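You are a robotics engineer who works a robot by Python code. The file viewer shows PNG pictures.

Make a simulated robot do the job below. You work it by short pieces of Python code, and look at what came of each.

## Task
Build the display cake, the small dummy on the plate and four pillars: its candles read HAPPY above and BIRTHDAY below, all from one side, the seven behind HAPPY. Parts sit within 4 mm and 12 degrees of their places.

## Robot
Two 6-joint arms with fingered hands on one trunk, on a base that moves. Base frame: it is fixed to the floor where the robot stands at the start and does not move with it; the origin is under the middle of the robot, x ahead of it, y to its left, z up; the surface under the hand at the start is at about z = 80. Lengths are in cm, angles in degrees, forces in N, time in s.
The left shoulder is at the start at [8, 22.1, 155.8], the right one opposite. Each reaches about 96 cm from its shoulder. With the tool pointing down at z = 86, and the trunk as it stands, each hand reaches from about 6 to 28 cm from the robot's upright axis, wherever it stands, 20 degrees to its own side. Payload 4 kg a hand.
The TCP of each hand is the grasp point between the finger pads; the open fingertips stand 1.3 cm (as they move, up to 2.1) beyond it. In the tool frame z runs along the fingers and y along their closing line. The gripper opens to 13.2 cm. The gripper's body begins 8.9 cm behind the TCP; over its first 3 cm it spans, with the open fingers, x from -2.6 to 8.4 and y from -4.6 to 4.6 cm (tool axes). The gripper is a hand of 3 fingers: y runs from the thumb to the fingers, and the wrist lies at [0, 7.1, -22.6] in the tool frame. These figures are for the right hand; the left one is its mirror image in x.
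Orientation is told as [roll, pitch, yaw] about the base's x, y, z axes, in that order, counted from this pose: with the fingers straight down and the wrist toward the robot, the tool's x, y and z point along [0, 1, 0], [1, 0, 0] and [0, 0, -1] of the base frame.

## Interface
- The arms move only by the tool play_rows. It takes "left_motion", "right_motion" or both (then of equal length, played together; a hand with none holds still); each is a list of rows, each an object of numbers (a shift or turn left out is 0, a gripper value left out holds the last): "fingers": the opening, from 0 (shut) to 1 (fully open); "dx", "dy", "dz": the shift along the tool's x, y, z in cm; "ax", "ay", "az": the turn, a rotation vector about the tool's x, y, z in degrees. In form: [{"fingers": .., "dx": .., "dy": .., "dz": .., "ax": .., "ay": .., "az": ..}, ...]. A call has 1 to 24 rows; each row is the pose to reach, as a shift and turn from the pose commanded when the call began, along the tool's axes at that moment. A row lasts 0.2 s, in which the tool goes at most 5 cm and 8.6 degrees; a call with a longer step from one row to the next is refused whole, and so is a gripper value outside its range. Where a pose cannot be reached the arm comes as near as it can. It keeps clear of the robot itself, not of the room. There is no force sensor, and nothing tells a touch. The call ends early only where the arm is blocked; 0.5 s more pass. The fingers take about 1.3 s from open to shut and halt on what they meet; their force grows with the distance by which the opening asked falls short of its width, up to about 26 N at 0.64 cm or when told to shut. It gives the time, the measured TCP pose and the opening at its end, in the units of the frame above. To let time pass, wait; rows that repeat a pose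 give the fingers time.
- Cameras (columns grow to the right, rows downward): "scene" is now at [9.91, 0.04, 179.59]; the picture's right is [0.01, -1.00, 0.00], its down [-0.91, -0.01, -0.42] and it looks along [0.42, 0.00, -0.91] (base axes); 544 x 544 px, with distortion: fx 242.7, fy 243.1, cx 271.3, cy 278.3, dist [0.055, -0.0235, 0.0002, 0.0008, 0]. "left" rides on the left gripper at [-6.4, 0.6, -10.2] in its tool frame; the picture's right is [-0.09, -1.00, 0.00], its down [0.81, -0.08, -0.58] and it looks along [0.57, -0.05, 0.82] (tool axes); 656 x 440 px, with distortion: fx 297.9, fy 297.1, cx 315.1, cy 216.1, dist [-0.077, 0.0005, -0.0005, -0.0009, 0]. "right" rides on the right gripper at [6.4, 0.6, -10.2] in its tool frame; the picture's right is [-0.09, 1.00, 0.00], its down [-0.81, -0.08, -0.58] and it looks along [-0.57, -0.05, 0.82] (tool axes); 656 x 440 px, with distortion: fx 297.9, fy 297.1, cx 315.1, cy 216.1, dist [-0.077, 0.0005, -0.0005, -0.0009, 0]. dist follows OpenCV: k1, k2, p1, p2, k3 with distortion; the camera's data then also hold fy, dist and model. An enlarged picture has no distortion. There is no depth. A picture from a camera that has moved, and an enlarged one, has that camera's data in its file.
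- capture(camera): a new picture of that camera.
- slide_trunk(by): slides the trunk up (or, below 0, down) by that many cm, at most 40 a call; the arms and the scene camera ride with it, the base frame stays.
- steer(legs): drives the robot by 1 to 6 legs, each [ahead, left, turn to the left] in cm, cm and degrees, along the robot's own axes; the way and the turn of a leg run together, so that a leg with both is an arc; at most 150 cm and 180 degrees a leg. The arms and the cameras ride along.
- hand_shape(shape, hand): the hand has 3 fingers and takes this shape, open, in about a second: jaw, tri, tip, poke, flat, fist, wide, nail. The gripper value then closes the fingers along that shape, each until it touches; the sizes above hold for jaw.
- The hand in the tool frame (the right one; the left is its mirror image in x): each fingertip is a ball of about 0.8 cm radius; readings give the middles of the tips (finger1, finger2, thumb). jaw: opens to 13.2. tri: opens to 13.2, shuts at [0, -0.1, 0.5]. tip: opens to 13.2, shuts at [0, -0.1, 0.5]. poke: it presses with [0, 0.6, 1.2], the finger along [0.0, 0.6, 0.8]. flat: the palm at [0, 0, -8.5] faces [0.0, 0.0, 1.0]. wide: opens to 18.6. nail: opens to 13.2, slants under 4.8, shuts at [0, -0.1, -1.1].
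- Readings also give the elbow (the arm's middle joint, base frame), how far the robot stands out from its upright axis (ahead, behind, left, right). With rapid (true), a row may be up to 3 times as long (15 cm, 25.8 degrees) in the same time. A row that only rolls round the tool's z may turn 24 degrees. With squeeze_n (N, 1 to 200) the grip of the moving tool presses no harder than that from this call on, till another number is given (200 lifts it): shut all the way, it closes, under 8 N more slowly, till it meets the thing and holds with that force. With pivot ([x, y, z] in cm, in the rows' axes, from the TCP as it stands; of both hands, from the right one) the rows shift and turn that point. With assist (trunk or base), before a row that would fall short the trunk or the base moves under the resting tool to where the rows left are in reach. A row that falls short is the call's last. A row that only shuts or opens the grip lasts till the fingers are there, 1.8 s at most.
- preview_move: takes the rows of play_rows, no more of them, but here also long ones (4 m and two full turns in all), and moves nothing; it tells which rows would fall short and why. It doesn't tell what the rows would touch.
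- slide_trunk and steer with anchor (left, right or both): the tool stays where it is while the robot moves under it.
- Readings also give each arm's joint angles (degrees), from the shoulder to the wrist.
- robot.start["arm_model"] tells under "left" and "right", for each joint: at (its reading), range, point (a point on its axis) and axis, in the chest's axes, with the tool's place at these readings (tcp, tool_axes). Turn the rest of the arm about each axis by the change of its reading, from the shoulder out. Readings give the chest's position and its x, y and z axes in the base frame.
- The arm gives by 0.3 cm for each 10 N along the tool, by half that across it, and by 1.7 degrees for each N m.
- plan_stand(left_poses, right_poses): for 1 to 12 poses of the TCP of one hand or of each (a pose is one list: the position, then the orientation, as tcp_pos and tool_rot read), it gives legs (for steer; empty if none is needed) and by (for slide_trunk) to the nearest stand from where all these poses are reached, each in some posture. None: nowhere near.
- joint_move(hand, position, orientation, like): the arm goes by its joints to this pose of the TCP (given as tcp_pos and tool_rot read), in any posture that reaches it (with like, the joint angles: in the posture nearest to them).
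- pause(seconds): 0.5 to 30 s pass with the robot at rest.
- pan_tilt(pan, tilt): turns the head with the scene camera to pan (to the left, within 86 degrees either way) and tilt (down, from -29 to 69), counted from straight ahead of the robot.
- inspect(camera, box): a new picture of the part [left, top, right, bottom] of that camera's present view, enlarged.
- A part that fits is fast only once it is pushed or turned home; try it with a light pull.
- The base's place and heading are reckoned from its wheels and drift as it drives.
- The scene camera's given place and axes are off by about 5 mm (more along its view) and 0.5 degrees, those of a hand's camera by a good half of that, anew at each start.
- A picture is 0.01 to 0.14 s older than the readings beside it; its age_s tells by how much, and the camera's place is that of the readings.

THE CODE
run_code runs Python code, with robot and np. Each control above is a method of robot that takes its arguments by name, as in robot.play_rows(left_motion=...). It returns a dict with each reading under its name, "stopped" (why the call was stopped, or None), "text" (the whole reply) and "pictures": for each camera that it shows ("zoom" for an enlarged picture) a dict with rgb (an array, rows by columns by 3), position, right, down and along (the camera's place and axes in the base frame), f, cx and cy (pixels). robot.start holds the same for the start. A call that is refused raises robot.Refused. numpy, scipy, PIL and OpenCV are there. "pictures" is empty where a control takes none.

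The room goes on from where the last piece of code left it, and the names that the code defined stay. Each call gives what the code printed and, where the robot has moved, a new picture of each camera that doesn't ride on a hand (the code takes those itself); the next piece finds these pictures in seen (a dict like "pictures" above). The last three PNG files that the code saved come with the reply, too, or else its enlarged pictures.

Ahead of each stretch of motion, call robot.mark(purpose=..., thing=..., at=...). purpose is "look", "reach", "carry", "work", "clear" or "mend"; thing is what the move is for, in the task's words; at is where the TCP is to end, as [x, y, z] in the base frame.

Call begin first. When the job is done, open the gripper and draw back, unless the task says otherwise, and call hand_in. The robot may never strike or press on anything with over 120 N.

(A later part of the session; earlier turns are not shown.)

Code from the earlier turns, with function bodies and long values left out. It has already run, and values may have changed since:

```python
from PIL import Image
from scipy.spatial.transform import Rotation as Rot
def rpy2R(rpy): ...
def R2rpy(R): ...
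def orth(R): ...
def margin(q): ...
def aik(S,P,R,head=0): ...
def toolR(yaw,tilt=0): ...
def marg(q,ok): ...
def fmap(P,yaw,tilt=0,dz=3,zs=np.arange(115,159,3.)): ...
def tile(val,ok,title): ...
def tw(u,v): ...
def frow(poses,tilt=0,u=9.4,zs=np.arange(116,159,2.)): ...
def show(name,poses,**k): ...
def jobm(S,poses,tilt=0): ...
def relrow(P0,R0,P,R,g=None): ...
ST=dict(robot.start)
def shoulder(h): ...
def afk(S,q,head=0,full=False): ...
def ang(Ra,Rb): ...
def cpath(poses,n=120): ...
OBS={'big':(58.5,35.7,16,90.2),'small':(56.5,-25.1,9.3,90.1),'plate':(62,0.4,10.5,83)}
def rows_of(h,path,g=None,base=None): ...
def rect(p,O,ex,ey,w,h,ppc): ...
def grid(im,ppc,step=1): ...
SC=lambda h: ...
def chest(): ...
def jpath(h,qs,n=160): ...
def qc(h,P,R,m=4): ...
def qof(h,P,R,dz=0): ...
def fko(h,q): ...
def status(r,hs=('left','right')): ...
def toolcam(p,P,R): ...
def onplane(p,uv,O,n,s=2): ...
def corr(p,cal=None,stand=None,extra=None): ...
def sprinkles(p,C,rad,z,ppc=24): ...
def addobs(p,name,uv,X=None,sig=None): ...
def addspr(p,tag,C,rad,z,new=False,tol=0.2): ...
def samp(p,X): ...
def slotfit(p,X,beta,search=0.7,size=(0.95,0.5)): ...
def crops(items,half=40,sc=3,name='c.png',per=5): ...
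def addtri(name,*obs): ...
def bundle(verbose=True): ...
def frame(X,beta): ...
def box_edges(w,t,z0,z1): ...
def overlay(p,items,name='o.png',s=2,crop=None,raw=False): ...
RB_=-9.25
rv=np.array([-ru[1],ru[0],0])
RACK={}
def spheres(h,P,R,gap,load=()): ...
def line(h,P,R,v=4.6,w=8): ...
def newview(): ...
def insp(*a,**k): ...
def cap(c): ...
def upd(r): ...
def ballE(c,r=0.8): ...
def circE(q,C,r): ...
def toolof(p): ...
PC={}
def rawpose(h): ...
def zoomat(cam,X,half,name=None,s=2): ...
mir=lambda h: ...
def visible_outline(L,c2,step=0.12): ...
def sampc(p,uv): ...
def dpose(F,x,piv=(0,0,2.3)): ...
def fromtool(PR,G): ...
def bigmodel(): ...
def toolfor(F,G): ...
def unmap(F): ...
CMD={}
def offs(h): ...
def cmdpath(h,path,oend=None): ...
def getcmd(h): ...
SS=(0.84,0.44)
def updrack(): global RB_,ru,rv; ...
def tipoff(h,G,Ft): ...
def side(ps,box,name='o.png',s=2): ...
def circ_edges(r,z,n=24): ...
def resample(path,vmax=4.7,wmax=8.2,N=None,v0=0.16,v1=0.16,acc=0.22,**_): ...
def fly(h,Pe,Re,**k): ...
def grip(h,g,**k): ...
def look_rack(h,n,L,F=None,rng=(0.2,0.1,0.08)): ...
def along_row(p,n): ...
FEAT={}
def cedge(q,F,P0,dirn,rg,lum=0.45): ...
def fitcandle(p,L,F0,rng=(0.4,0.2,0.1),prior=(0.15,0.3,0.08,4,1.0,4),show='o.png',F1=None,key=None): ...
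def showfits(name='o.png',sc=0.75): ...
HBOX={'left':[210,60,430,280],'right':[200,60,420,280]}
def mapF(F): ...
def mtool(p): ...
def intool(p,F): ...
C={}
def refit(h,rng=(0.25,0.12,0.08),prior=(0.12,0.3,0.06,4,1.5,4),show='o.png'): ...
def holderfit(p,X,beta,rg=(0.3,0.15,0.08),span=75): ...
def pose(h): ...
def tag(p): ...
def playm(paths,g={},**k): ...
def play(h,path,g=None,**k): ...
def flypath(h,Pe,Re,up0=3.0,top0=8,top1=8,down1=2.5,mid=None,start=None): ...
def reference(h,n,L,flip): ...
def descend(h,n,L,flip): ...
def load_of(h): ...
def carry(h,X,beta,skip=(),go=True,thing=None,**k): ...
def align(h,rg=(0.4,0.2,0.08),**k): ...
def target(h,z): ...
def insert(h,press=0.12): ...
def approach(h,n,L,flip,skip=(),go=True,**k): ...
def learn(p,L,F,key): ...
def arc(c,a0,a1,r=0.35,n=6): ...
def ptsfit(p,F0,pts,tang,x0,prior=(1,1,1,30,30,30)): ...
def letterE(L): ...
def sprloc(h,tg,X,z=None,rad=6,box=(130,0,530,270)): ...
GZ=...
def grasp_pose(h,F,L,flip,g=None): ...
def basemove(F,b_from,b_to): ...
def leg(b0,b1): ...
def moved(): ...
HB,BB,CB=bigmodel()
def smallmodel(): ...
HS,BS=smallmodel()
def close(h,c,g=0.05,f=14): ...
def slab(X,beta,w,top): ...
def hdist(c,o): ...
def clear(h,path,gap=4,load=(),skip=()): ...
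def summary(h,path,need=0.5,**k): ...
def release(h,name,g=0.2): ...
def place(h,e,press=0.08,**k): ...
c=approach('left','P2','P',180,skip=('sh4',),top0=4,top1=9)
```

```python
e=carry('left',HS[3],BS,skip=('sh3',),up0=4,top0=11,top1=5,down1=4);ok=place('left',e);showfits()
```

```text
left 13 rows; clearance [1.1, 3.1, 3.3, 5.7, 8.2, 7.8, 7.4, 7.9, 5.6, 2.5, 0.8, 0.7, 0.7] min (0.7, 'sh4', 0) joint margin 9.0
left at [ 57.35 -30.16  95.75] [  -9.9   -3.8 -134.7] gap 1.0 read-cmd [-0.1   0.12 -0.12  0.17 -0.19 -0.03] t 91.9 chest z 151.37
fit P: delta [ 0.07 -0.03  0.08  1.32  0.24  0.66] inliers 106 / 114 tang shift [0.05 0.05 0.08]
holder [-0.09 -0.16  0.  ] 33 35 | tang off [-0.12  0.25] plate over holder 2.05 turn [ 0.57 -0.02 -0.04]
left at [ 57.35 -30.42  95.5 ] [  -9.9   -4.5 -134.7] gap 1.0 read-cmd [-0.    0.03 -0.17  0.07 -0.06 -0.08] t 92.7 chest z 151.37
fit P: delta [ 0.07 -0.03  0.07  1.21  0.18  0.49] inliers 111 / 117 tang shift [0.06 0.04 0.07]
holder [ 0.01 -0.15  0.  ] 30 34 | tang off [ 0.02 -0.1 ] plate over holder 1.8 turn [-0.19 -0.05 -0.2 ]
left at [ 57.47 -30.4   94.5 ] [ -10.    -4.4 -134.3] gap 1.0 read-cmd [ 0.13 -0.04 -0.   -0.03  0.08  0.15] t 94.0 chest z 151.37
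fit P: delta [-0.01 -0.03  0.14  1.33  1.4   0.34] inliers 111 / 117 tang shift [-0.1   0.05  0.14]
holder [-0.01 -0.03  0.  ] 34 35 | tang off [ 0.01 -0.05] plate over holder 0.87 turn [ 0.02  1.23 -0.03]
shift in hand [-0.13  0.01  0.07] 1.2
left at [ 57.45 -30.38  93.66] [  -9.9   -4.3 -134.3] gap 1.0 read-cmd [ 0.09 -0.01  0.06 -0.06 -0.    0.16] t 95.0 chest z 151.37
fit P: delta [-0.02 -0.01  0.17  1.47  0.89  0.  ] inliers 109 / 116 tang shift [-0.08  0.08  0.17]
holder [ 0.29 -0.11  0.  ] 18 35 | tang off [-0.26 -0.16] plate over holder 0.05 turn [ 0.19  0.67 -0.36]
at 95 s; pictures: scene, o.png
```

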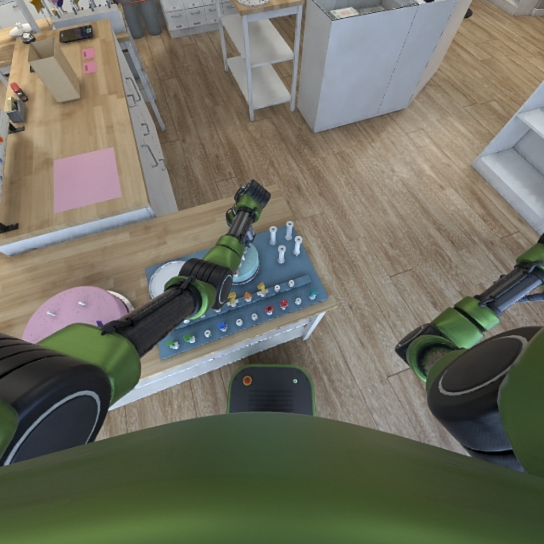

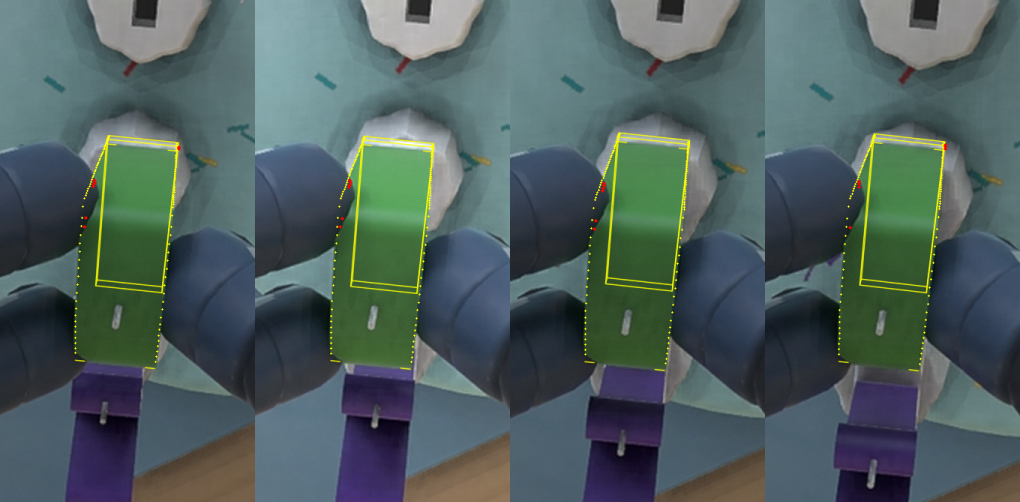

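```python
def target(h,z,gain=0.8):
    c=C[h];Ft=c['Ft'];F=fromtool(mapF(pose(h)),c['G']);e=(F[0]+F[1]@[0,0,-1.3]-Ft[0])*[1,1,0]
    Pe,Re=unmap(toolfor((Ft[0]+[0,0,z]+(1-gain)*e,Ft[1]),c['G']));P,R=pose(h);P0,R0_=CMD[h]
    return Pe+(P0-P)*[1,1,0],R0_@R.T@Re
release('left','sh3');c=approach('left','A2','A',180,skip=('sh3',),up0=3.5,top0=4,top1=6)
close('left',c,g=0.05,f=12);showfits()
```

```text
left gap 2.52 [[-1.24, 2.22, 0.58], [1.23, 2.1, 0.47], [-0.01, -2.21, 0.43]]
left 12 rows; clearance [1.0, 1.9, 3.5, 4.5, 4.5, 2.7, 2.3, 2.9, 3.5, 3.2, 2.3, 1.6] min (1.0, 'sh4', 0) joint margin 14.0
left at [ 40.15 -22.63  91.5 ] [  0.1  -3.3 170.5] gap 2.5 read-cmd [-0.05 -0.09 -0.14 -0.16  0.07 -0.07] t 99.3 chest z 151.3
holder from above [-0.01 -0.02  0.  ] 33 34
left at [ 40.21 -22.56  86.04] [  0.1  -3.3 170.5] gap 2.5 read-cmd [ 0.01 -0.   -0.17 -0.09  0.06 -0.06] t 100.7 chest z 151.3
Traceback (most recent call last):
  File "code51", line 38, in descend
    play(h,resample(cpath([(P,R),(np.r_[Pg[:2],P[2]-1],Rg),(Pg+[0,0,2],Rg),(Pg,Rg)]),v1=0.06,acc=0.12));return reference(h,n,L,flip)
                                                                                                               ~~~~~~~~~^^^^^^^^^^^^
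  File "code51", line 31, in reference
    p=insp(h,HBOX[h]);d,k,m=holderfit(p,RACK[n],RB_);print('holder',d,k,m)
                            ~~~~~~~~~^^^^^^^^^^^^^^^
  File "code50", line 7, in holderfit
    u=np.array([e[0] for e in E]);t=np.array([e[1] for e in E]);s=least_squares(lambda y:np.r_[(u@y[:2]+y[2]-t)/0.015,y[2]/0.008],np.zeros(3),loss='cauchy');x=x+s.x[:2]
                                                                  ~~~~~~~~~~~~~^^^^^^^^^^^^^^^^^^^^^^^^^^^^^^^^^^^^^^^^^^^^^^^^^^^^^^^^^^^^^^^^^^^^^^^^^^^^^
  File "code50", line 7, in <lambda>
    u=np.array([e[0] for e in E]);t=np.array([e[1] for e in E]);s=least_squares(lambda y:np.r_[(u@y[:2]+y[2]-t)/0.015,y[2]/0.008],np.zeros(3),loss='cauchy');x=x+s.x[:2]
                                                                                                ~^~~~~~
ValueError: matmul: Input operand 1 has a mismatch in its core dimension 0, with gufunc signature (n?,k),(k,m?)->(n?,m?) (size 2 is different from 0)
at 101 s; pictures: scene, 275_zoom.png, 278_zoom.png
```

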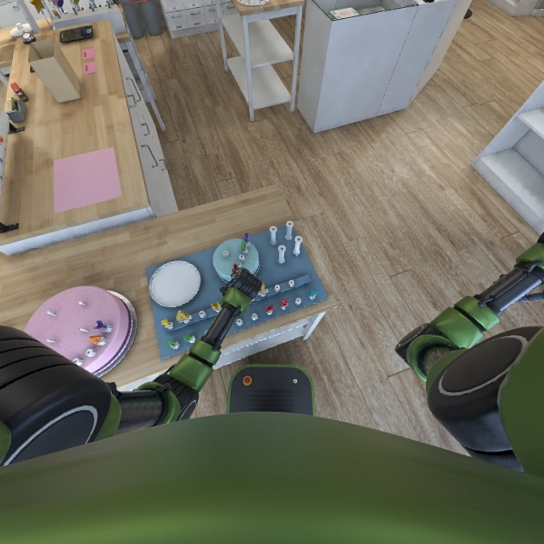

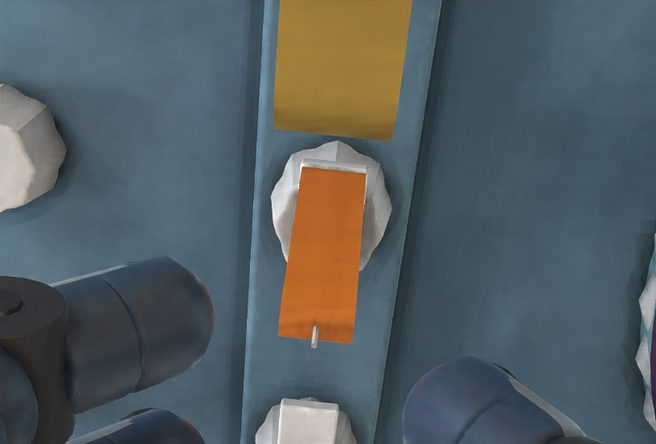

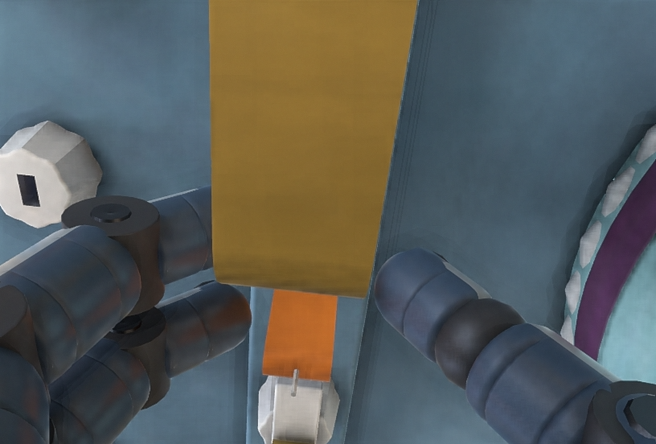

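```python
p=insp('left',HBOX['left']);X,uv,sz=slotfit(p,RACK['B'],RB_,0.4,SS);d=X-RACK['B'];print(d,sz)
F=frame(RACK['A2']+d+0.03*rv,RB_);G0=intool(p,F);C['left']=dict(n='A2',L='A',G0=G0,G=G0,F=F,flip=180);FEAT['A2']=FEAT['A1'];c=G0[0]+G0[1]@[0,0,1.45];print(c)
assert abs(c[0])<0.2 and abs(c[1]-.08)<0.16
grip('left',0.05,squeeze_n=12)
e=carry('left',HS[1],BS,skip=('sh1',),up0=5,top0=6,top1=3,down1=4,go=False)
```

```text
[-0.07 -0.04  0.  ] (np.float64(0.85), np.float64(0.45))
[0.05 0.17 0.36]
left gap 1.12 [[-1.2, 1.23, 0.49], [1.24, 1.19, 0.5], [0.03, -1.18, 0.24]]
left 13 rows; clearance [1.9, 1.9, 1.9, 2.3, 3.2, 2.1, 1.8, 1.7, 0.9, 1.5, 0.8, 0.2, 0.2] min (0.2, 'sh0', 1) joint margin 12.0
Traceback (most recent call last):
  File "code74", line 6, in <module>
    e=carry('left',HS[1],BS,skip=('sh1',),up0=5,top0=6,top1=3,down1=4,go=False)
  File "code52", line 6, in carry
    pa=resample(flypath(h,Pe,Re,**k),v0=0.1,v1=0.1);summary(h,pa,gap=1,load=load_of(h),skip=(c['n'],)+tuple(skip))
                                                    ~~~~~~~^^^^^^^^^^^^^^^^^^^^^^^^^^^^^^^^^^^^^^^^^^^^^^^^^^^^^^^
  File "code66", line 30, in summary
    assert min(cl)>=need and min(m for i,b,m in c)>=1,'too tight'
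           ^^^^^^^^^^^^^^^^^^^^^^^^^^^^^^^^^^^^^^^^^^
AssertionError: too tight
at 102 s; pictures: scene, 280_zoom.png
```

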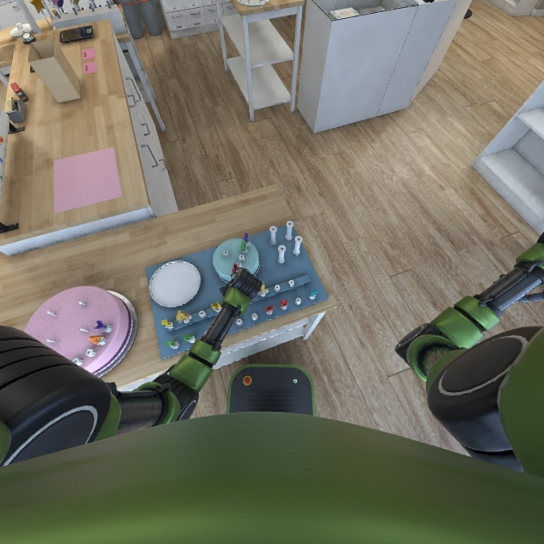

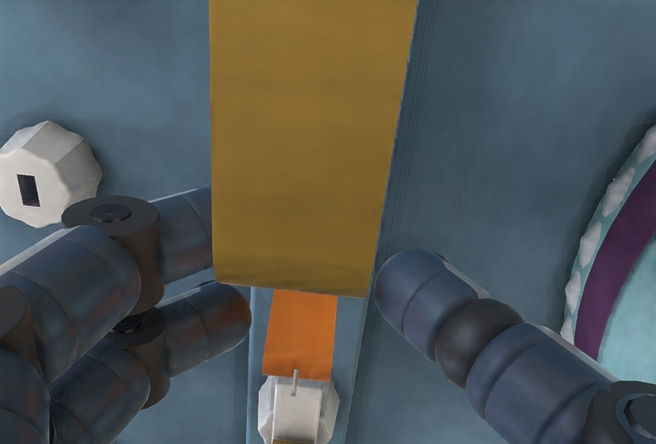

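```python
def carry(h,X,beta,skip=(),go=True,thing=None,hover=2.1,need=0.5,**k):
    c=C[h];c['T']=(np.array(X,float),beta);Pe,Re=unmap(toolfor(frame(np.array(X)+[0,0,hover],beta),c['G']));k={**dict(up0=3,top0=8,top1=8,down1=3.5),**k}
    pa=resample(flypath(h,Pe,Re,**k),v0=0.1,v1=0.1);summary(h,pa,need=need,gap=1,load=load_of(h),skip=(c['n'],)+tuple(skip))
    if go:
        robot.mark(purpose='carry',thing=thing or 'candle '+c['L'],at=(Pe-[0,0,hover]).round(1).tolist());play(h,pa);OBS.pop(c['n'],None);return align(h)
    return pa
def align(h,rg=(0.4,0.2,0.08),slot=None,**k):
    c=C[h];F=refit(h,**k);X,b=c['T'];slot=slot or c.get('slot')
    try: d,k,m=holderfit(c['p'],X,b,rg=rg)
    except Exception: d,k,m=np.zeros(3),0,35
    print('holder',d,k,m,end=' ')
    if slot:
        p=zoomat(h,slot[0],50);Xs,uv,sz=slotfit(p,slot[0],slot[1],0.4,SS);u=(X-c['p']['position'])*[1,1,0];ds=Xs-slot[0]-0.03*u/np.linalg.norm(u);print('slot',ds,sz,end=' ')
        if abs(sz[0]-.84)<.04 and abs(sz[1]-.44)<.04 and k<0.85*m: d=ds;k=m
    if k<0.7*m: print('(holder unseen: map used)',end=' ');d=np.zeros(3)
    Ft=frame(X+d,b);c['Ft']=Ft
    e=Ft[1].T@(F[0]+F[1]@[0,0,-1.3]-Ft[0]);print('| tang off',e[:2],'plate over holder',round(F[0][2]-X[2],2),'turn',Rot.from_matrix(Ft[1].T@F[1]).as_rotvec(degrees=True));return e
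C['left']['slot']=(HS[5],BS)
e=carry('left',HS[1],BS,skip=('sh1',),up0=5,top0=7,top1=3,down1=1.5,hover=5.6);showfits()
```

```text
left 13 rows; clearance [1.9, 1.9, 1.9, 2.5, 3.6, 2.7, 2.5, 2.2, 1.6, 1.7, 2.2, 1.8, 1.1] min (1.1, 'sh0', 13) joint margin 11.0
left at [ 52.33 -25.21  96.9 ] [   0.1   -3.3 -134.5] gap 1.09 read-cmd [-0.03 -0.03 -0.13  0.04 -0.08  0.03] t 104.9 chest z 151.37
fit A: delta [ 0.02  0.13  0.15 -0.79  1.26  0.97] inliers 81 / 89 tang shift [-0.05  0.08  0.15]
holder [ 0.15 -0.21  0.  ] 23 34 slot [0.01 0.02 0.  ] (np.float64(0.86), np.float64(0.45)) | tang off [-0.04  0.04] plate over holder 5.68 turn [-0.74  1.24  0.99]
at 105 s; pictures: scene, o.png
```

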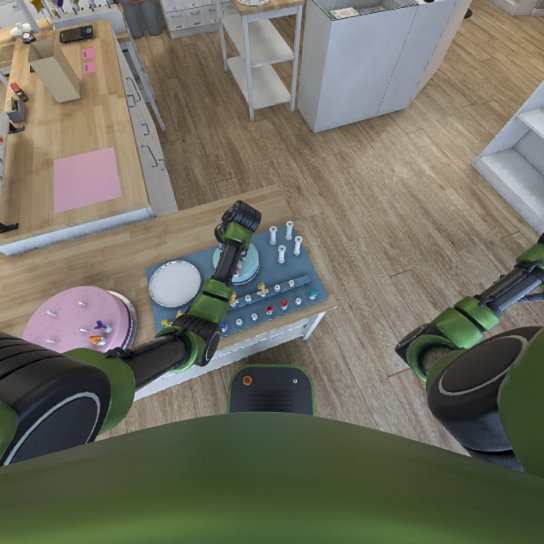

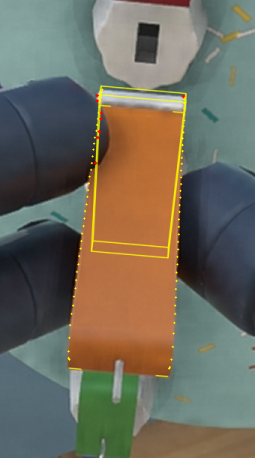

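```python
c=C['left'];c['G0']=c['G'];FEAT['A2']=FEAT['A1'][1:]
play('left',[target('left',z) for z in(5.2,4.2,3.1,2.3,2.0)]);e=align('left',rng=(0.12,0.08),prior=(0.05,0.2,0.04,3,0.3,3))
if np.hypot(e[0],e[1])<0.13: ok=insert('left',0.08)
showfits()
```

```text
left at [ 52.3  -25.17  93.15] [   1.3   -2.7 -135.5] gap 1.08 read-cmd [ 0.05  0.1  -0.12 -0.14  0.09  0.06] t 106.6 chest z 151.37
fit A: delta [-0.03 -0.    0.03 -0.43 -0.04  0.3 ] inliers 72 / 78 tang shift [-0.02 -0.03  0.03]
holder [-0.04  0.07  0.  ] 13 34 slot [ 0.09 -0.05  0.  ] (np.float64(0.84), np.float64(0.39)) (holder unseen: map used) | tang off [-0.06  0.07] plate over holder 1.96 turn [-0.56 -0.04  0.31]
left at [ 52.25 -25.29  91.97] [   1.2   -2.1 -135.9] gap 1.08 read-cmd [ 0.    0.06 -0.04 -0.04  0.18 -0.07] t 107.9 chest z 151.37
fit A: delta [-0.18  0.11  0.18  2.17  0.74  4.06] inliers 51 / 72 tang shift [-0.23  0.24  0.18]
holder [ 0.   -0.01  0.  ] 19 35 slot [ 0.13 -0.02  0.  ] (np.float64(0.77), np.float64(0.29)) (holder unseen: map used) | tang off [-0.23  0.25] plate over holder 0.93 turn [2.6  0.82 3.69]
shift in hand [-0.19  0.21  0.15] 4.6
NOT SURE - stop
at 108 s; pictures: scene, o.png
```

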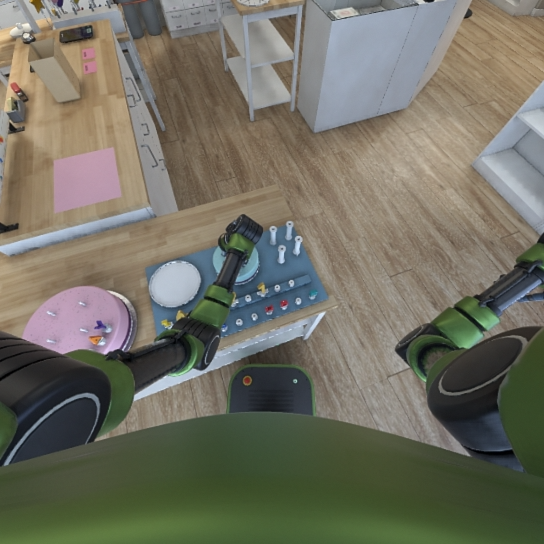

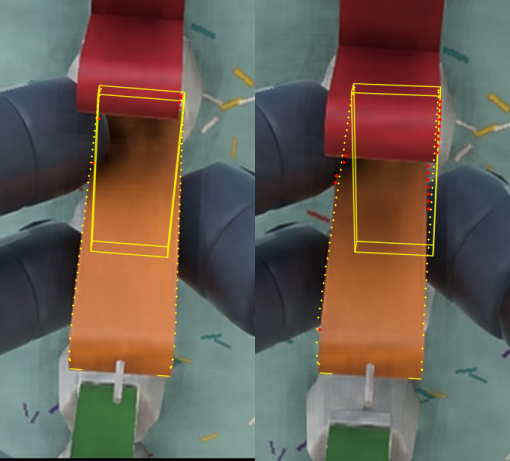

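```python
import glob,os
fs=sorted(glob.glob('*_zoom.png'),key=lambda s:int(s.split('_')[0]));print(fs[-6:])
ims=[{'rgb':np.array(Image.open(f).convert('RGB'))} for f in (fs[-4],fs[-2])];side(ims,(450,380,850,830))
```

```text
[]
Traceback (most recent call last):
  File "code77", line 4, in <module>
    ims=[{'rgb':np.array(Image.open(f).convert('RGB'))} for f in (fs[-4],fs[-2])];side(ims,(450,380,850,830))
                                                                  ~~^^^^
IndexError: list index out of range
at 108 s; pictures: none, as the robot has not moved
```

```python
c=C['left'];p=c['p'];F=fromtool(mtool(p),c['G0']);P0,dn=FEAT['A2'][0]
a=overlay(p,[(F,letterE('A')+[(P0+[0,-.6,0],P0+[0,.6,0]),((0,0,4.3),(0,0,4.92))],(255,255,0))],crop=(450,330,850,830));print(sprloc('left','small',HS[1],rad=7))
```

```text
sprinkles 9 / 18 [-0.01 -0.07] [0.01 0.01]
[-0.01 -0.07  0.  ]
at 108 s; pictures: o.png
```

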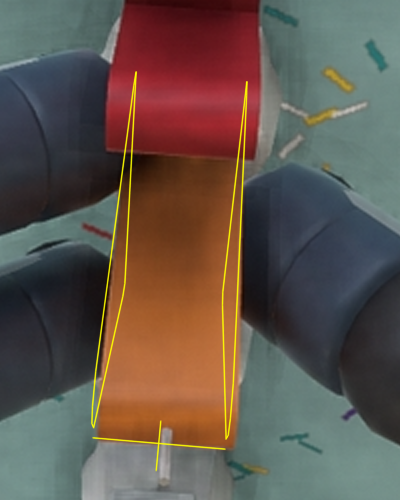

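```python
c['G']=c['G0'];P,R=CMD['left'];play('left',[(P-[0,0,d],R) for d in(0.35,0.65,0.88)])
F=fromtool(mapF(pose('left')),c['G']);print('plate over holder',F[0][2]-HS[1][2])
release('left','sh1')
for g in((-0.12,3.5,8),(0,2.75,0),(-0.1,1.65,-22),(-0.1,1.65,-12)):
    for dz in(0,-1.5,-3):
        print(g,dz,qof('left',*unmap(grasp_pose('left',frame(RACK['R'],RB_),'R',0,g)),dz=dz),qof('left',*unmap(grasp_pose('left',frame(HB[2]+[0,0,2],BB[2]),'R',0,g)),dz=dz))
for g in((-0.12,3.5,8),):
    print('f180',qof('left',*unmap(grasp_pose('left',frame(RACK['R'],RB_),'R',180,g))),qof('left',*unmap(grasp_pose('left',frame(HB[2]+[0,0,2],BB[2]),'R',180,g))))
for n,i in(('T',3),('I',1)): print(n,qof('left',*unmap(grasp_pose('left',frame(RACK[n],RB_),n,180))),qof('left',*unmap(grasp_pose('left',frame(HB[i]+[0,0,2],BB[i]),n,180))))
```

```text
left at [ 52.25 -25.32  91.22] [   1.2   -2.1 -135.9] gap 1.08 read-cmd [ 0.01  0.01  0.2  -0.06  0.21 -0.1 ] t 108.7 chest z 151.38
plate over holder -0.0002523453751592797
left gap 2.61 [[-1.21, 2.12, 0.47], [1.17, 2.12, 0.5], [-0.05, -2.25, 0.47]]
(-0.12, 3.5, 8) 0 [-41.78  46.63  17.19  28.02 -88.84  58.34] [  71.87   14.4    89.7   -37.38 -100.85  -86.04]
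(-0.12, 3.5, 8) -1.5 [-41.78  41.27  30.49  28.17 -95.84  62.08] [  71.88   14.78   91.71  -37.68 -102.74  -87.53]
(-0.12, 3.5, 8) -3 [-41.79  38.96  37.46  28.48 -99.95  64.31] [  71.88   15.24   93.61  -38.03 -104.6   -89.03]
(0, 2.75, 0) 0 [-40.32  34.48  39.22  30.99 -92.63  57.35] [  72.48   19.17   82.01  -36.69 -104.63  -89.37]
(0, 2.75, 0) -1.5 [-40.32  32.86  44.71  31.14 -95.95  59.35] [  72.48   19.44   84.14  -37.09 -106.54  -90.86]
(0, 2.75, 0) -3 [-40.32  31.7   49.31  31.38 -98.88  61.15] [  72.49   19.79   86.13  -37.54 -108.41  -92.36]
(-0.1, 1.65, -22) 0 [-35.28  19.    59.43  41.19 -85.68  42.97] [  73.84   35.85   50.54  -34.91 -109.61  -94.63]
(-0.1, 1.65, -22) -1.5 [-35.29  18.15  63.28  41.08 -87.94  44.95] [  73.85   35.35   53.95  -35.54 -111.98  -96.42]
(-0.1, 1.65, -22) -3 [-35.29  17.49  66.81  41.05 -90.11  46.83] [  73.85   35.03   57.    -36.23 -114.19  -98.16]
(-0.1, 1.65, -12) 0 [-37.68  25.02  52.25  36.07 -89.19  50.22] [  73.3    27.53   66.47  -35.71 -108.06  -92.74]
(-0.1, 1.65, -12) -1.5 [-37.68  24.01  56.47  36.09 -91.78  52.1 ] [  73.3    27.49   69.03  -36.22 -110.1   -94.31]
(-0.1, 1.65, -12) -3 [-37.68  23.23  60.26  36.18 -94.21  53.88] [  73.3    27.57   71.4   -36.79 -112.07  -95.88]
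f180 [ -52.35   29.85   48.1   -37.71  -76.88 -100.93] [ 85.69  13.52  90.88  36.96 -97.69  90.8 ]
T [ 43.17 -32.02 116.09  16.71 -51.55 151.12] [ 84.6    8.99  97.51  34.52 -94.2  113.03]
I [ 36.45 -21.45 112.47  11.04 -56.69 161.22] [  83.95   28.66   68.81   35.38 -108.92   76.71]
at 110 s; pictures: scene
```

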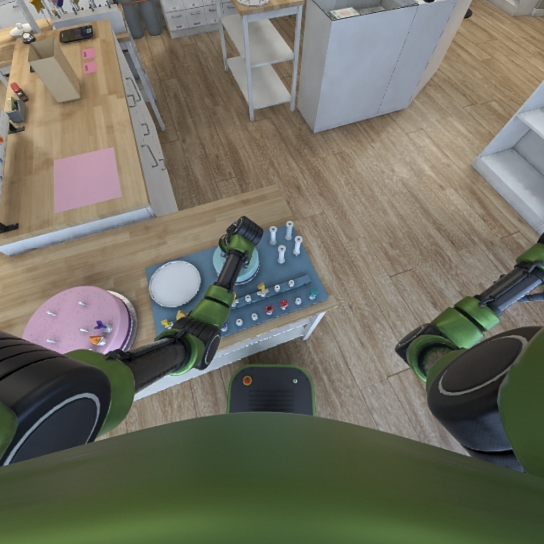

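```python
GZ['R']=(-0.12,3.48,3)
c=approach('left','R','R',0,skip=('sh1','sh0'),up0=5,top0=5,top1=7)
close('left',c,g=0.05,f=12);showfits()
```

```text
left 23 rows; clearance [2.3, 4.1, 4.3, 3.8, 3.9, 5.5, 7.2, 7.0, 6.3, 6.1, 6.3, 6.9, 7.8, 8.7, 8.9, 9.5, 9.7, 8.3, 7.1, 6.4, 5.5, 3.7, 2.5] min (2.3, 'sh2', 0) joint margin 7.0
left at [ 28.51 -45.71  91.05] [ 3.  -3.4 -9.6] gap 2.7 read-cmd [ 0.01 -0.03  0.02 -0.04 -0.15  0.11] t 115.2 chest z 151.31
holder from above [0.02 0.   0.  ] 34 34
left at [ 28.56 -45.67  86.79] [ 3.  -3.4 -9.6] gap 2.7 read-cmd [ 0.07  0.   -0.09 -0.03 -0.14  0.12] t 116.5 chest z 151.31
holder [-0.05 -0.08  0.  ] 35 35
fit R: delta [-0.    0.   -0.    0.02  0.   -0.07] inliers 79 / 91 tang shift [-0.  0. -0.]
  end [-1.4   4.15] outward 0.05  end [1.4 0.3] outward -0.16
fit R: delta [-0.  0. -0.  0.  0. -0.] inliers 91 / 103 tang shift [-0.  0. -0.]
grip point in tool [-0.11 -0.01  0.39] (aim [0, 0.08, 0.45] )
left gap 1.15 [[-1.12, 1.31, 0.38], [1.19, 1.2, 0.49], [0.0, -1.28, 0.3]]
fit R: delta [-0.05  0.06  0.06 -0.78 -0.26  2.67] inliers 90 / 102 tang shift [-0.04  0.02  0.06]
at 118 s; pictures: scene, o.png
```

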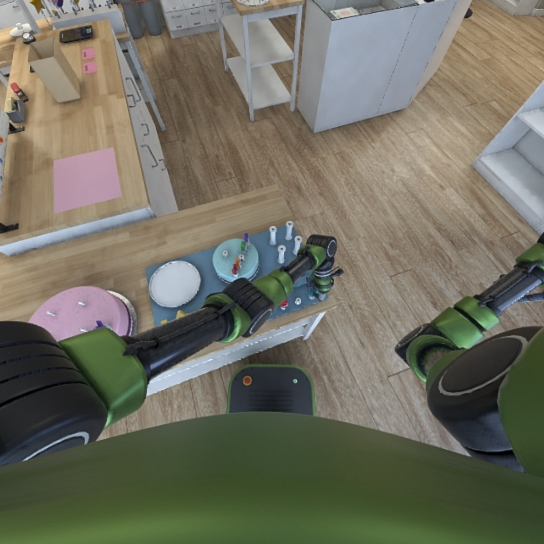

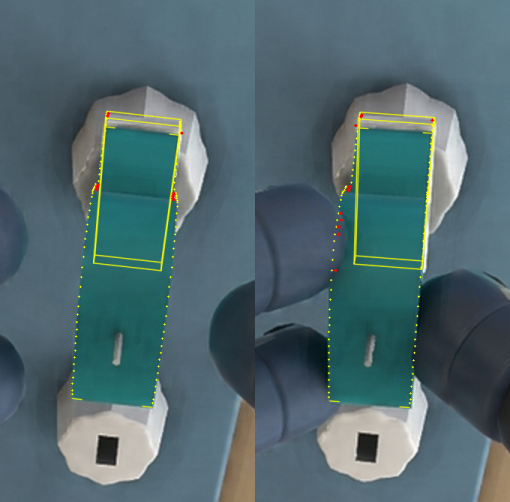

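```python
kw=dict(skip=('bh2',),up0=3.5,top0=9,top1=6,down1=2.5,mid=[qc('left',(40,0,112),rpy2R([0,-28,-22]))])
pa=carry('left',HB[2],BB[2],go=False,**kw);print(robot.preview_move(left_motion=rows_of('left',pa[:24],None,CMD['left']))['text'][:200])
e=carry('left',HB[2],BB[2],**kw);showfits()
```

```text
left 31 rows; clearance [1.1, 3.1, 5.8, 8.1, 9.7, 6.2, 3.5, 4.6, 6.8, 4.5, 5.1, 8.1, 12.1, 14.9, 17.2, 19.7, 21.5, 21.6, 19.2, 16.2, 13.9, 12.5, 10.2, 8.4, 8.8, 7.6, 6.0, 5.3, 4.2, 3.0, 2.2] min (1.1, 'table', 11) joint margin 4.0
every row is in reach
left fingertips at the last pose, as now bent (base frame): [[60.6, 26.9, 106.1], [61.9, 28.9, 106.7], [59.6, 29.5, 105.7]]
left 31 rows; clearance [1.1, 3.1, 5.8, 8.1, 9.7, 6.2, 3.5, 4.6, 6.8, 4.5, 5.1, 8.1, 12.1, 14.9, 17.2, 19.7, 21.5, 21.6, 19.2, 16.2, 13.9, 12.5, 10.2, 8.4, 8.8, 7.6, 6.0, 5.3, 4.2, 3.0, 2.2] min (1.1, 'table', 11) joint margin 4.0
left at [48.45 43.92 97.73] [  3.4  -4.1 -41.3] gap 1.09 read-cmd [ 0.1   0.2   0.01  0.18 -0.04  0.07] t 125.7 chest z 151.34
fit R: delta [-0.09  0.06 -0.01 -0.01  0.98  4.11] inliers 85 / 96 tang shift [-0.15  0.06 -0.01]
holder [-0.16 -0.14  0.  ] 35 35 | tang off [-0.45  0.06] plate over holder 2.04 turn [0.76 1.3  1.48]
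at 126 s; pictures: scene, o.png
```

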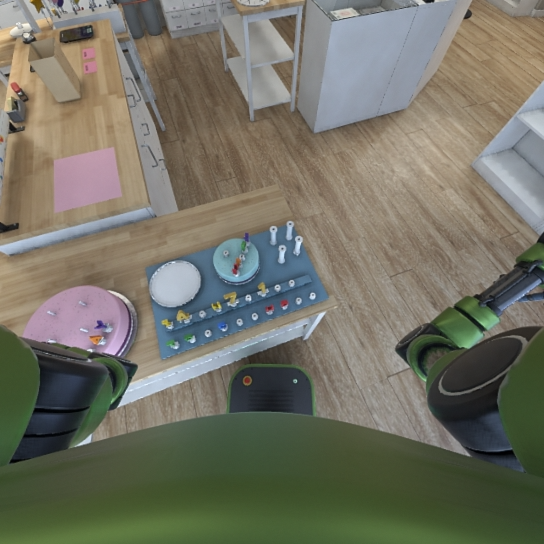

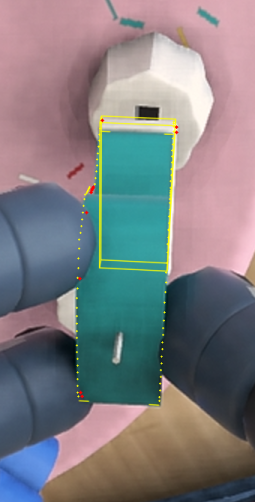

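```python
ok=place('left',e);showfits()
```

```text
left at [48.35 43.64 97.61] [  2.1  -3.3 -42.7] gap 1.09 read-cmd [ 0.14  0.04  0.03  0.39 -0.01  0.17] t 126.3 chest z 151.34
fit R: delta [-0.08  0.06  0.   -0.02  1.07  4.23] inliers 85 / 97 tang shift [-0.15  0.06  0.  ]
holder [-0.11 -0.08  0.  ] 34 35 | tang off [0.03 0.07] plate over holder 1.93 turn [-0.1   0.17  0.18]
left at [48.32 43.71 96.42] [  1.7  -3.4 -42.7] gap 1.09 read-cmd [ 0.12  0.03 -0.11  0.18  0.27  0.33] t 127.5 chest z 151.34
fit R: delta [-0.11  0.07 -0.02  0.14  1.42  4.34] inliers 86 / 96 tang shift [-0.2   0.07 -0.02]
holder [-0.08 -0.07  0.  ] 34 35 | tang off [0.   0.01] plate over holder 0.72 turn [0.13 0.16 0.21]
shift in hand [-0.04  0.01 -0.02] 0.4
left at [48.27 43.74 95.61] [  1.7  -3.4 -42.7] gap 1.09 read-cmd [0.04 0.09 0.02 0.19 0.31 0.38] t 128.4 chest z 151.34
fit R: delta [-0.13  0.06 -0.    0.18  1.66  4.42] inliers 90 / 96 tang shift [-0.23  0.07  0.  ]
holder [-0.13 -0.02  0.  ] 33 34 | tang off [-0.01  0.01] plate over holder -0.08 turn [0.15 0.38 0.31]
at 128 s; pictures: scene, o.png
```

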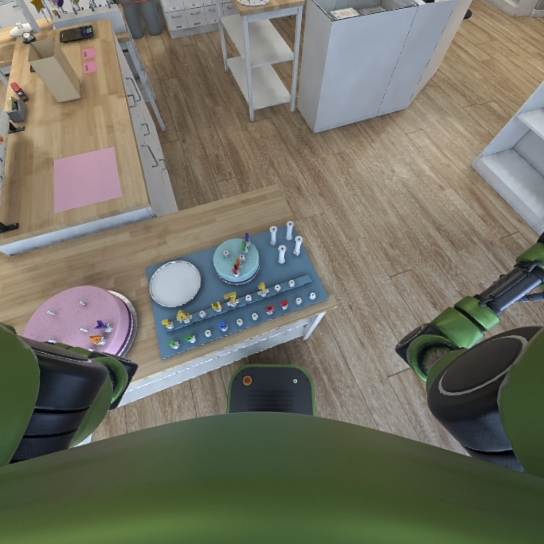

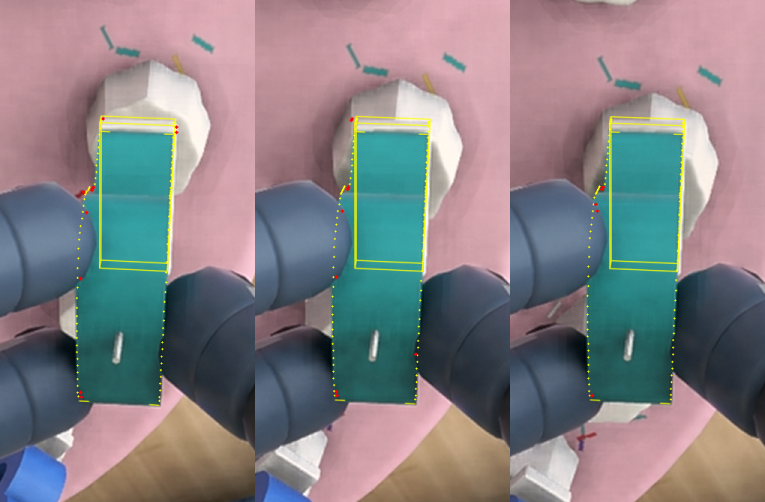

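```python
release('left','bh2')
mid=[qc('left',(46,36,110),rpy2R([0,-24,20])),qc('left',(42,24,106),toolR(100))]
pa=approach('left','T','T',180,skip=('bh2',),go=False,top0=4,top1=4,mid=mid);print(np.array([p[0] for p in pa[::3]]).round(0).tolist())
c=approach('left','T','T',180,skip=('bh2',),top0=4,top1=4,mid=mid)
close('left',c,g=0.05,f=12);showfits()
```

```text
left gap 2.63 [[-1.2, 2.09, 0.55], [1.26, 2.17, 0.55], [-0.01, -2.18, 0.43]]
left 34 rows; clearance [4.2, 5.1, 5.8, 6.6, 7.6, 8.0, 8.6, 9.4, 10.2, 11.0, 11.8, 12.5, 13.1, 13.5, 13.9, 14.2, 14.4, 13.8, 13.2, 12.6, 11.5, 9.8, 8.2, 6.6, 5.5, 5.1, 5.5, 7.3, 9.9, 8.0, 6.8, 5.7, 3.8, 2.7] min (2.7, 'T', 2) joint margin 4.0
[[48.0, 44.0, 97.0], [50.0, 44.0, 103.0], [53.0, 44.0, 106.0], [55.0, 44.0, 110.0], [55.0, 43.0, 112.0], [55.0, 41.0, 112.0], [54.0, 38.0, 110.0], [52.0, 33.0, 107.0], [49.0, 26.0, 104.0], [45.0, 18.0, 100.0], [40.0, 11.0, 97.0], [38.0, 9.0, 91.0]]
left 34 rows; clearance [4.2, 5.1, 5.8, 6.6, 7.6, 8.0, 8.6, 9.4, 10.2, 11.0, 11.8, 12.5, 13.1, 13.5, 13.9, 14.2, 14.4, 13.8, 13.2, 12.6, 11.5, 9.8, 8.2, 6.6, 5.5, 5.1, 5.5, 7.3, 9.9, 8.0, 6.8, 5.7, 3.8, 2.7] min (2.7, 'T', 2) joint margin 4.0
left at [41.94 13.6  97.66] [ -3.9  -4.4 156.7] gap 2.69 read-cmd [  4.51   4.87   7.2    4.52  -0.04 -15.67] t 137.8 chest z 151.17
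holder from above [-0.3  -0.51  0.  ] 13 34
Traceback (most recent call last):
  File "code83", line 5, in <module>
    c=approach('left','T','T',180,skip=('bh2',),top0=4,top1=4,mid=mid)
  File "code55", line 10, in approach
    if go: robot.mark(purpose='reach',thing='candle '+L,at=Pg.round(1).tolist());play(h,pa,0.2);return descend(h,n,L,flip)
                                                                                                       ~~~~~~~^^^^^^^^^^^^
  File "code51", line 36, in descend
    p=zoomat(h,RACK[n],70);d,k,m=holderfit(p,RACK[n],RB_,rg=(0.5,0.25,0.1));print('holder from above',d,k,m);assert k>0.7*m
                                                                                                                    ^^^^^^^
AssertionError
at 138 s; pictures: scene, 340_zoom.png
```

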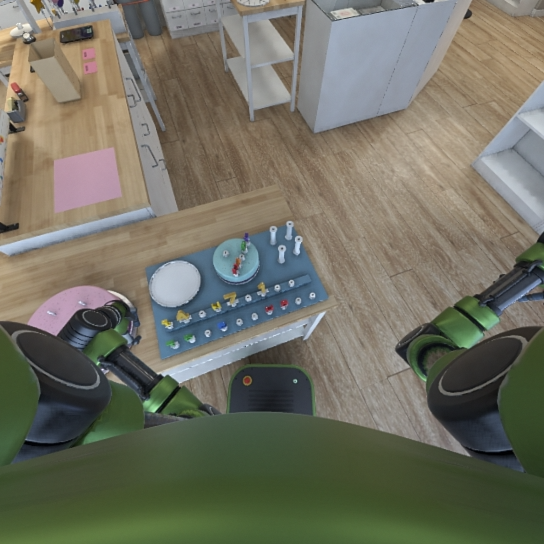

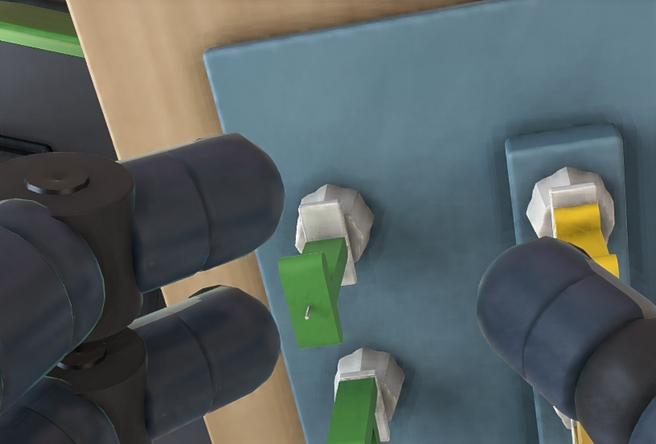

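```python
print({k:v for k,v in ST.items() if 'right' not in k and k!='arm_model'})
old=CMD['left'];getcmd('left');PC.clear();print(old[0],CMD['left'][0],pose('left')[0])
for n in('T','I'):
    Pg,Rg=unmap(grasp_pose('left',frame(RACK[n],RB_),n,180));print(n,robot.preview_move(left_motion=rows_of('left',[(Pg+[0,0,5],Rg),(Pg,Rg)],None,CMD['left']))['text'])
```

```text
{'stopped': None, 'text': 't: 0.0\nleft_tcp_pos: [63.96, 23.16, 98.59]\nleft_tool_rot: [-0.1, 0.1, 0.0]\nleft_finger_gap: 13.16\nleft_shape: jaw\nleft_fingertips: [[-1.15, 7.4, 0.54], [1.1, 7.41, 0.46], [0.0, -7.53, 0.38]]\nleft_joint angles: [1.0, 49.0, 0.0, 25.6, -0.7, -114.5, -1.1]\nleft_elbow: [39.01, 22.58, 133.9]\nright_tcp_pos: [60.14, -22.01, 94.32]\nright_tool_rot: [-0.1, 0.0, 0.1]\nright_finger_gap: 13.16\nright_shape: jaw\nright_fingertips: [[1.17, 7.41, 0.46], [-1.17, 7.39, 0.52], [0.03, -7.52, 0.45]]\nright_joint angles: [0.0, 38.7, 0.0, 37.4, 0.0, -116.0, 0.0]\nright_elbow: [34.49, -22.06, 129.03]\ntrunk travel left (down, up): [-81.1, 2.9]\nrobot x, y, heading: [-0.07, -0.11, 0.2]\nstands out: [76.7, 29.0, 29.4, 29.2]\nchest position: [0.53, 0.05, 155.7]\nchest axes: [[1.0, 0.0, -0.0038], [0.0, 1.0, 0.0], [0.0038, 0.0, 1.0]]\nhead pan, tilt: [0.3, 64.9]', 't': 137.8, 'left_tcp_pos': [42.37, 14.14, 98.43], 'left_tool_rot': [-4.4, -4.6, 155.2], 'left_finger_gap': 2.69, 'left_shape': 'jaw', 'left_fingertips': [[-1.2, 2.09, 0.55], [1.26, 2.17, 0.55], [-0.01, -2.18, 0.43]], 'left_joint angles': [52.8, -23.4, 0.0, 129.6, 23.3, -78.9, 132.0], 'left_elbow': [5.4, 1.93, 115.31], 'trunk travel left (down, up)': [-76.6, 7.4], 'robot x, y, heading': [-1.77, -8.78, -30.5], 'stands out': [44.1, 29.0, 50.2, 72.8], 'chest position': [-2.01, -8.97, 151.17], 'chest axes': [[0.8633, -0.5046, -0.0013], [0.5046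, 0.8633, 0.0009], [0.0007, -0.0014, 1.0]], 'head pan, tilt': [0.3, 64.9], 'pictures': {'scene': {'position': array([  9.91,   0.04, 179.59]), 'right': array([ 0.01, -1.  ,  0.  ]), 'down': array([-0.91, -0.01, -0.42]), 'along': array([ 0.42,  0.  , -0.91]), 'f': 242.7, 'cx': 271.3, 'cy': 278.3, 'fy': 243.1, 'dist': array([ 0.06, -0.02,  0.  ,  0.  ,  0.  ]), 'model': 'radial', 'age_s': 0.032, 'rgb': array([[[168, 165, 156],
        [169, 165, 156],
        [168, 163, 154],
        ...,
        [137, 131, 114],
        [137, 131, 114],
        [138, 133, 116]],

       [[168, 166, 156],
        [168, 165, 156],
        [168, 164, 155],
        ...,
        [137, 131, 114],
        [137, 130, 114],
        [138, 132, 116]],

       [[168, 166, 156],
        [167, 164, 155],
        [169, 165, 156],
        ...,
        [137, 131, 114],
        [136, 130, 114],
        [134, 127, 110]],

       ...,

       [[ 69,  90,  52],
        [ 68,  89,  50],
        [ 67,  89,  49],
        ...,
        [ 61,  80,  44],
        [ 61,  80,  44],
        [ 61,  81,  45]],

       [[ 68,  89,  50],
        [ 68,  90,  51],
        [ 68,  90,  50],
        ...,
        [ 60,  79,  43],
        [ 61,  80,  45],
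        [ 62,  82,  46]],

       [[ 68,  89,  51],
        [ 67,  88,  50],
        [ 67,  89,  50],
        ...,
        [ 62,  82,  47],
        [ 60,  80,  44],
        [ 61,  81,  44]]], shape=(544, 544, 3), dtype=uint8)}, 'right': {'position': array([ 60.64, -15.55, 104.37]), 'right': array([ 1.  , -0.09, -0.  ]), 'down': array([-0.07, -0.81,  0.58]), 'along': array([-0.05, -0.57, -0.82]), 'f': 297.9, 'cx': 315.1, 'cy': 216.1, 'fy': 297.1, 'dist': array([-0.08,  0.  , -0.  , -0.  ,  0.  ]), 'model': 'radial', 'age_s': 0.022, 'rgb': array([[[ 71,  94, 113],
        [ 67,  91, 111],
        [ 69,  93, 113],
        ...,
        [176, 156, 124],
        [176, 158, 125],
        [177, 158, 126]],

       [[ 69,  93, 112],
        [ 68,  92, 111],
        [ 68,  93, 112],
        ...,
        [176, 157, 126],
        [177, 158, 126],
        [178, 159, 127]],

       [[ 71,  95, 113],
        [ 68,  92, 110],
        [ 66,  91, 109],
        ...,
        [176, 157, 126],
        [176, 157, 125],
        [177, 159, 126]],

       ...,

       [[ 94,  94,  92],
        [ 94,  94,  91],
        [ 93,  92,  89],
        ...,
        [143, 146, 144],
        [142, 145, 144],
        [142, 145, 144]],

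       [[ 93,  94,  90],
        [ 94,  94,  90],
        [ 95,  94,  91],
        ...,
        [142, 145, 143],
        [142, 145, 144],
        [142, 145, 143]],

       [[ 94,  95,  90],
        [ 93,  94,  90],
        [ 95,  95,  92],
        ...,
        [143, 146, 144],
        [143, 145, 144],
        [142, 145, 143]]], shape=(440, 656, 3), dtype=uint8)}, 'left': {'position': array([ 64.69,  16.84, 108.59]), 'right': array([-1.  , -0.09,  0.  ]), 'down': array([-0.07,  0.81,  0.58]), 'along': array([-0.05,  0.57, -0.82]), 'f': 297.9, 'cx': 315.1, 'cy': 216.1, 'fy': 297.1, 'dist': array([-0.08,  0.  , -0.  , -0.  ,  0.  ]), 'model': 'radial', 'age_s': 0.037, 'rgb': array([[[137, 113,  82],
        [138, 113,  82],
        [140, 114,  84],
        ...,
        [141, 118,  90],
        [141, 119,  90],
        [144, 123,  93]],

       [[138, 113,  82],
        [139, 114,  84],
        [139, 113,  83],
        ...,
        [140, 118,  90],
        [143, 120,  92],
        [145, 123,  94]],

       [[138, 113,  82],
        [139, 113,  83],
        [138, 112,  82],
        ...,
        [141, 119,  92],
        [143, 121,  93],
        [145, 123,  95]],

       ...,

       [[173, 161, 150],
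        [174, 162, 149],
        [175, 163, 150],
        ...,
        [115, 116, 113],
        [115, 116, 112],
        [115, 115, 111]],

       [[175, 163, 150],
        [176, 163, 150],
        [176, 163, 150],
        ...,
        [115, 116, 112],
        [117, 117, 112],
        [123, 120, 114]],

       [[177, 163, 150],
        [175, 162, 149],
        [176, 162, 150],
        ...,
        [116, 116, 112],
        [125, 123, 116],
        [148, 143, 133]]], shape=(440, 656, 3), dtype=uint8)}}, "left joints allow a turn about the tool's z of": [50.0, 0.0], 'left hand out of reach, approached as far as the arm can': "row 13 (row 13: the arm would meet the robot's body; short by 1.4 cm and 3.0 degrees)"}
[37.87  9.22 91.18] [42.22 14.26 98.35] [42.31 14.17 98.37]
T left hand would fall short: row 1, 2 (row 1: the arm would meet the robot's body; short by 9.0 cm and 16.0 degrees; no clear posture reaches the last pose from here; it does with the base 10.0 cm ahead and 0.0 to the left; it does with the tool turned by [-15.0, 2.0, 1.0] degrees about the base axes; with assist the robot looks for a place from which the rows are in reach)
left fingertips at the last pose, as now bent (base frame): [[35.9, 10.7, 86.6], [35.5, 8.4, 86.6], [40.0, 8.8, 86.4]]
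I left hand would fall short: row 1, 2 (row 1: the arm would meet the robot's body; short by 8.1 cm and 16.0 degrees; another posture of the arm reaches the last pose; with assist the robot looks for a place from which the rows are in reach)
left fingertips at the last pose, as now bent (base frame): [[43.3, 9.5, 88.2], [42.9, 7.2, 88.2], [47.4, 7.6, 88.1]]
at 138 s; pictures: scene
```

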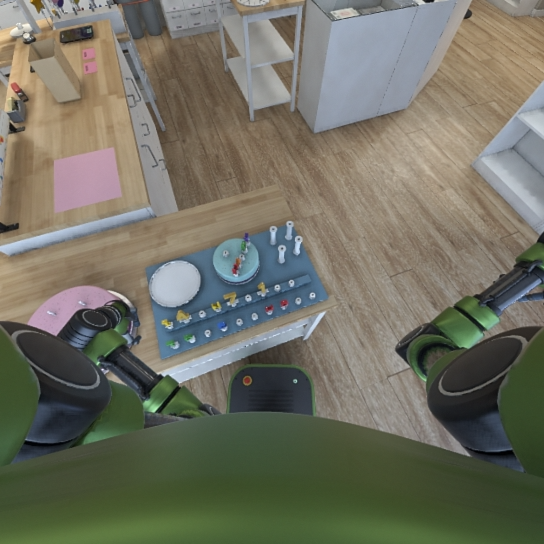

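```python
for k in [k for k in ST if 'out of reach' in k or k in('pictures','text')]: ST.pop(k)
_pm=playm
def playm(paths,g={},**k):
    n=len(next(iter(paths.values())));gs={h:(list(g[h]) if isinstance(g.get(h),(list,np.ndarray)) else [g.get(h)]*n) for h in paths}
    m=int(np.ceil(n/np.ceil(n/24)))
    if n>6:
        idx=np.unique(np.linspace(0,n-1,min(n,24)).round().astype(int));r=robot.preview_move(**{h+'_motion':rows_of(h,[paths[h][i] for i in idx],None,CMD[h]) for h in paths})
        if 'every row is in reach' not in r['text']: print(r['text']);raise RuntimeError('preview falls short')
    for i in range(0,n,m):
        r=upd(robot.play_rows(**{h+'_motion':rows_of(h,paths[h][i:i+m],gs[h][i:i+m],CMD[h]) for h in paths},**k))
        for h in paths: CMD[h]=paths[h][i:i+m][-1]
        if r.get('stopped') or any('short' in x or 'out of reach' in x for x in r):
            print('!!',r.get('stopped'),{x:r[x] for x in r if 'reach' in x or 'short' in x});moved();raise RuntimeError('stopped or short')
    for h in paths:
        P,R=pose(h);print(h,'at',P,R2rpy(R).round(1),'gap',ST[h+'_finger_gap'],'read-cmd',PC[h][2],'t',ST['t'],'chest z',ST['chest position'][2])
    return r
Pg,Rg=unmap(grasp_pose('left',frame(RACK['I'],RB_),'I',180));P,R=CMD['left']
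pa=resample(cpath([(P,R),(P+[3,-1,0],R),(Pg+[0,0,8.5],Rg),(Pg+[0,0,4.2],Rg)]));summary('left',pa,gap=2.7)
c0,C0=chest();print([(C0.T@(fko('left',qof('left',*x))[2]-c0))[:2].round(0).tolist() for x in pa])
robot.mark(purpose='reach',thing='candle I',at=Pg.round(1).tolist());play('left',pa,0.2)
c=descend('left','I','I',180);showfits()
```

```text
left 6 rows; clearance [8.4, 7.7, 6.7, 4.6, 2.9, 2.4] min (2.4, 'N4', 0) joint margin 9.0
[[1.0, 14.0], [1.0, 15.0], [0.0, 16.0], [-0.0, 16.0], [-1.0, 16.0], [-1.0, 16.0]]
left at [45.3   7.99 92.86] [  0.   -3.3 170.4] gap 2.69 read-cmd [ 0.04 -0.01  0.05 -0.04 -0.07 -0.16] t 139.4 chest z 151.17
holder from above [-0.05 -0.    0.  ] 34 34
left at [45.2   7.99 88.59] [  0.1  -3.2 170.4] gap 2.69 read-cmd [-0.02 -0.02 -0.07 -0.11 -0.11 -0.23] t 140.7 chest z 151.17
holder [-0.04  0.02  0.  ] 35 35
fit I: delta [ 0.    0.02 -0.    0.03 -0.    0.12] inliers 82 / 88 tang shift [ 0.    0.02 -0.  ]
  end [-0.93  0.3 ] outward -0.11  end [0.85 4.3 ] outward 0.04
fit I: delta [ 0.    0.   -0.    0.    0.01 -0.  ] inliers 94 / 100 tang shift [ 0.  0. -0.]
grip point in tool [-0.03  0.03  0.41] (aim [0, 0.08, 0.45] )
at 141 s; pictures: scene, o.png
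```

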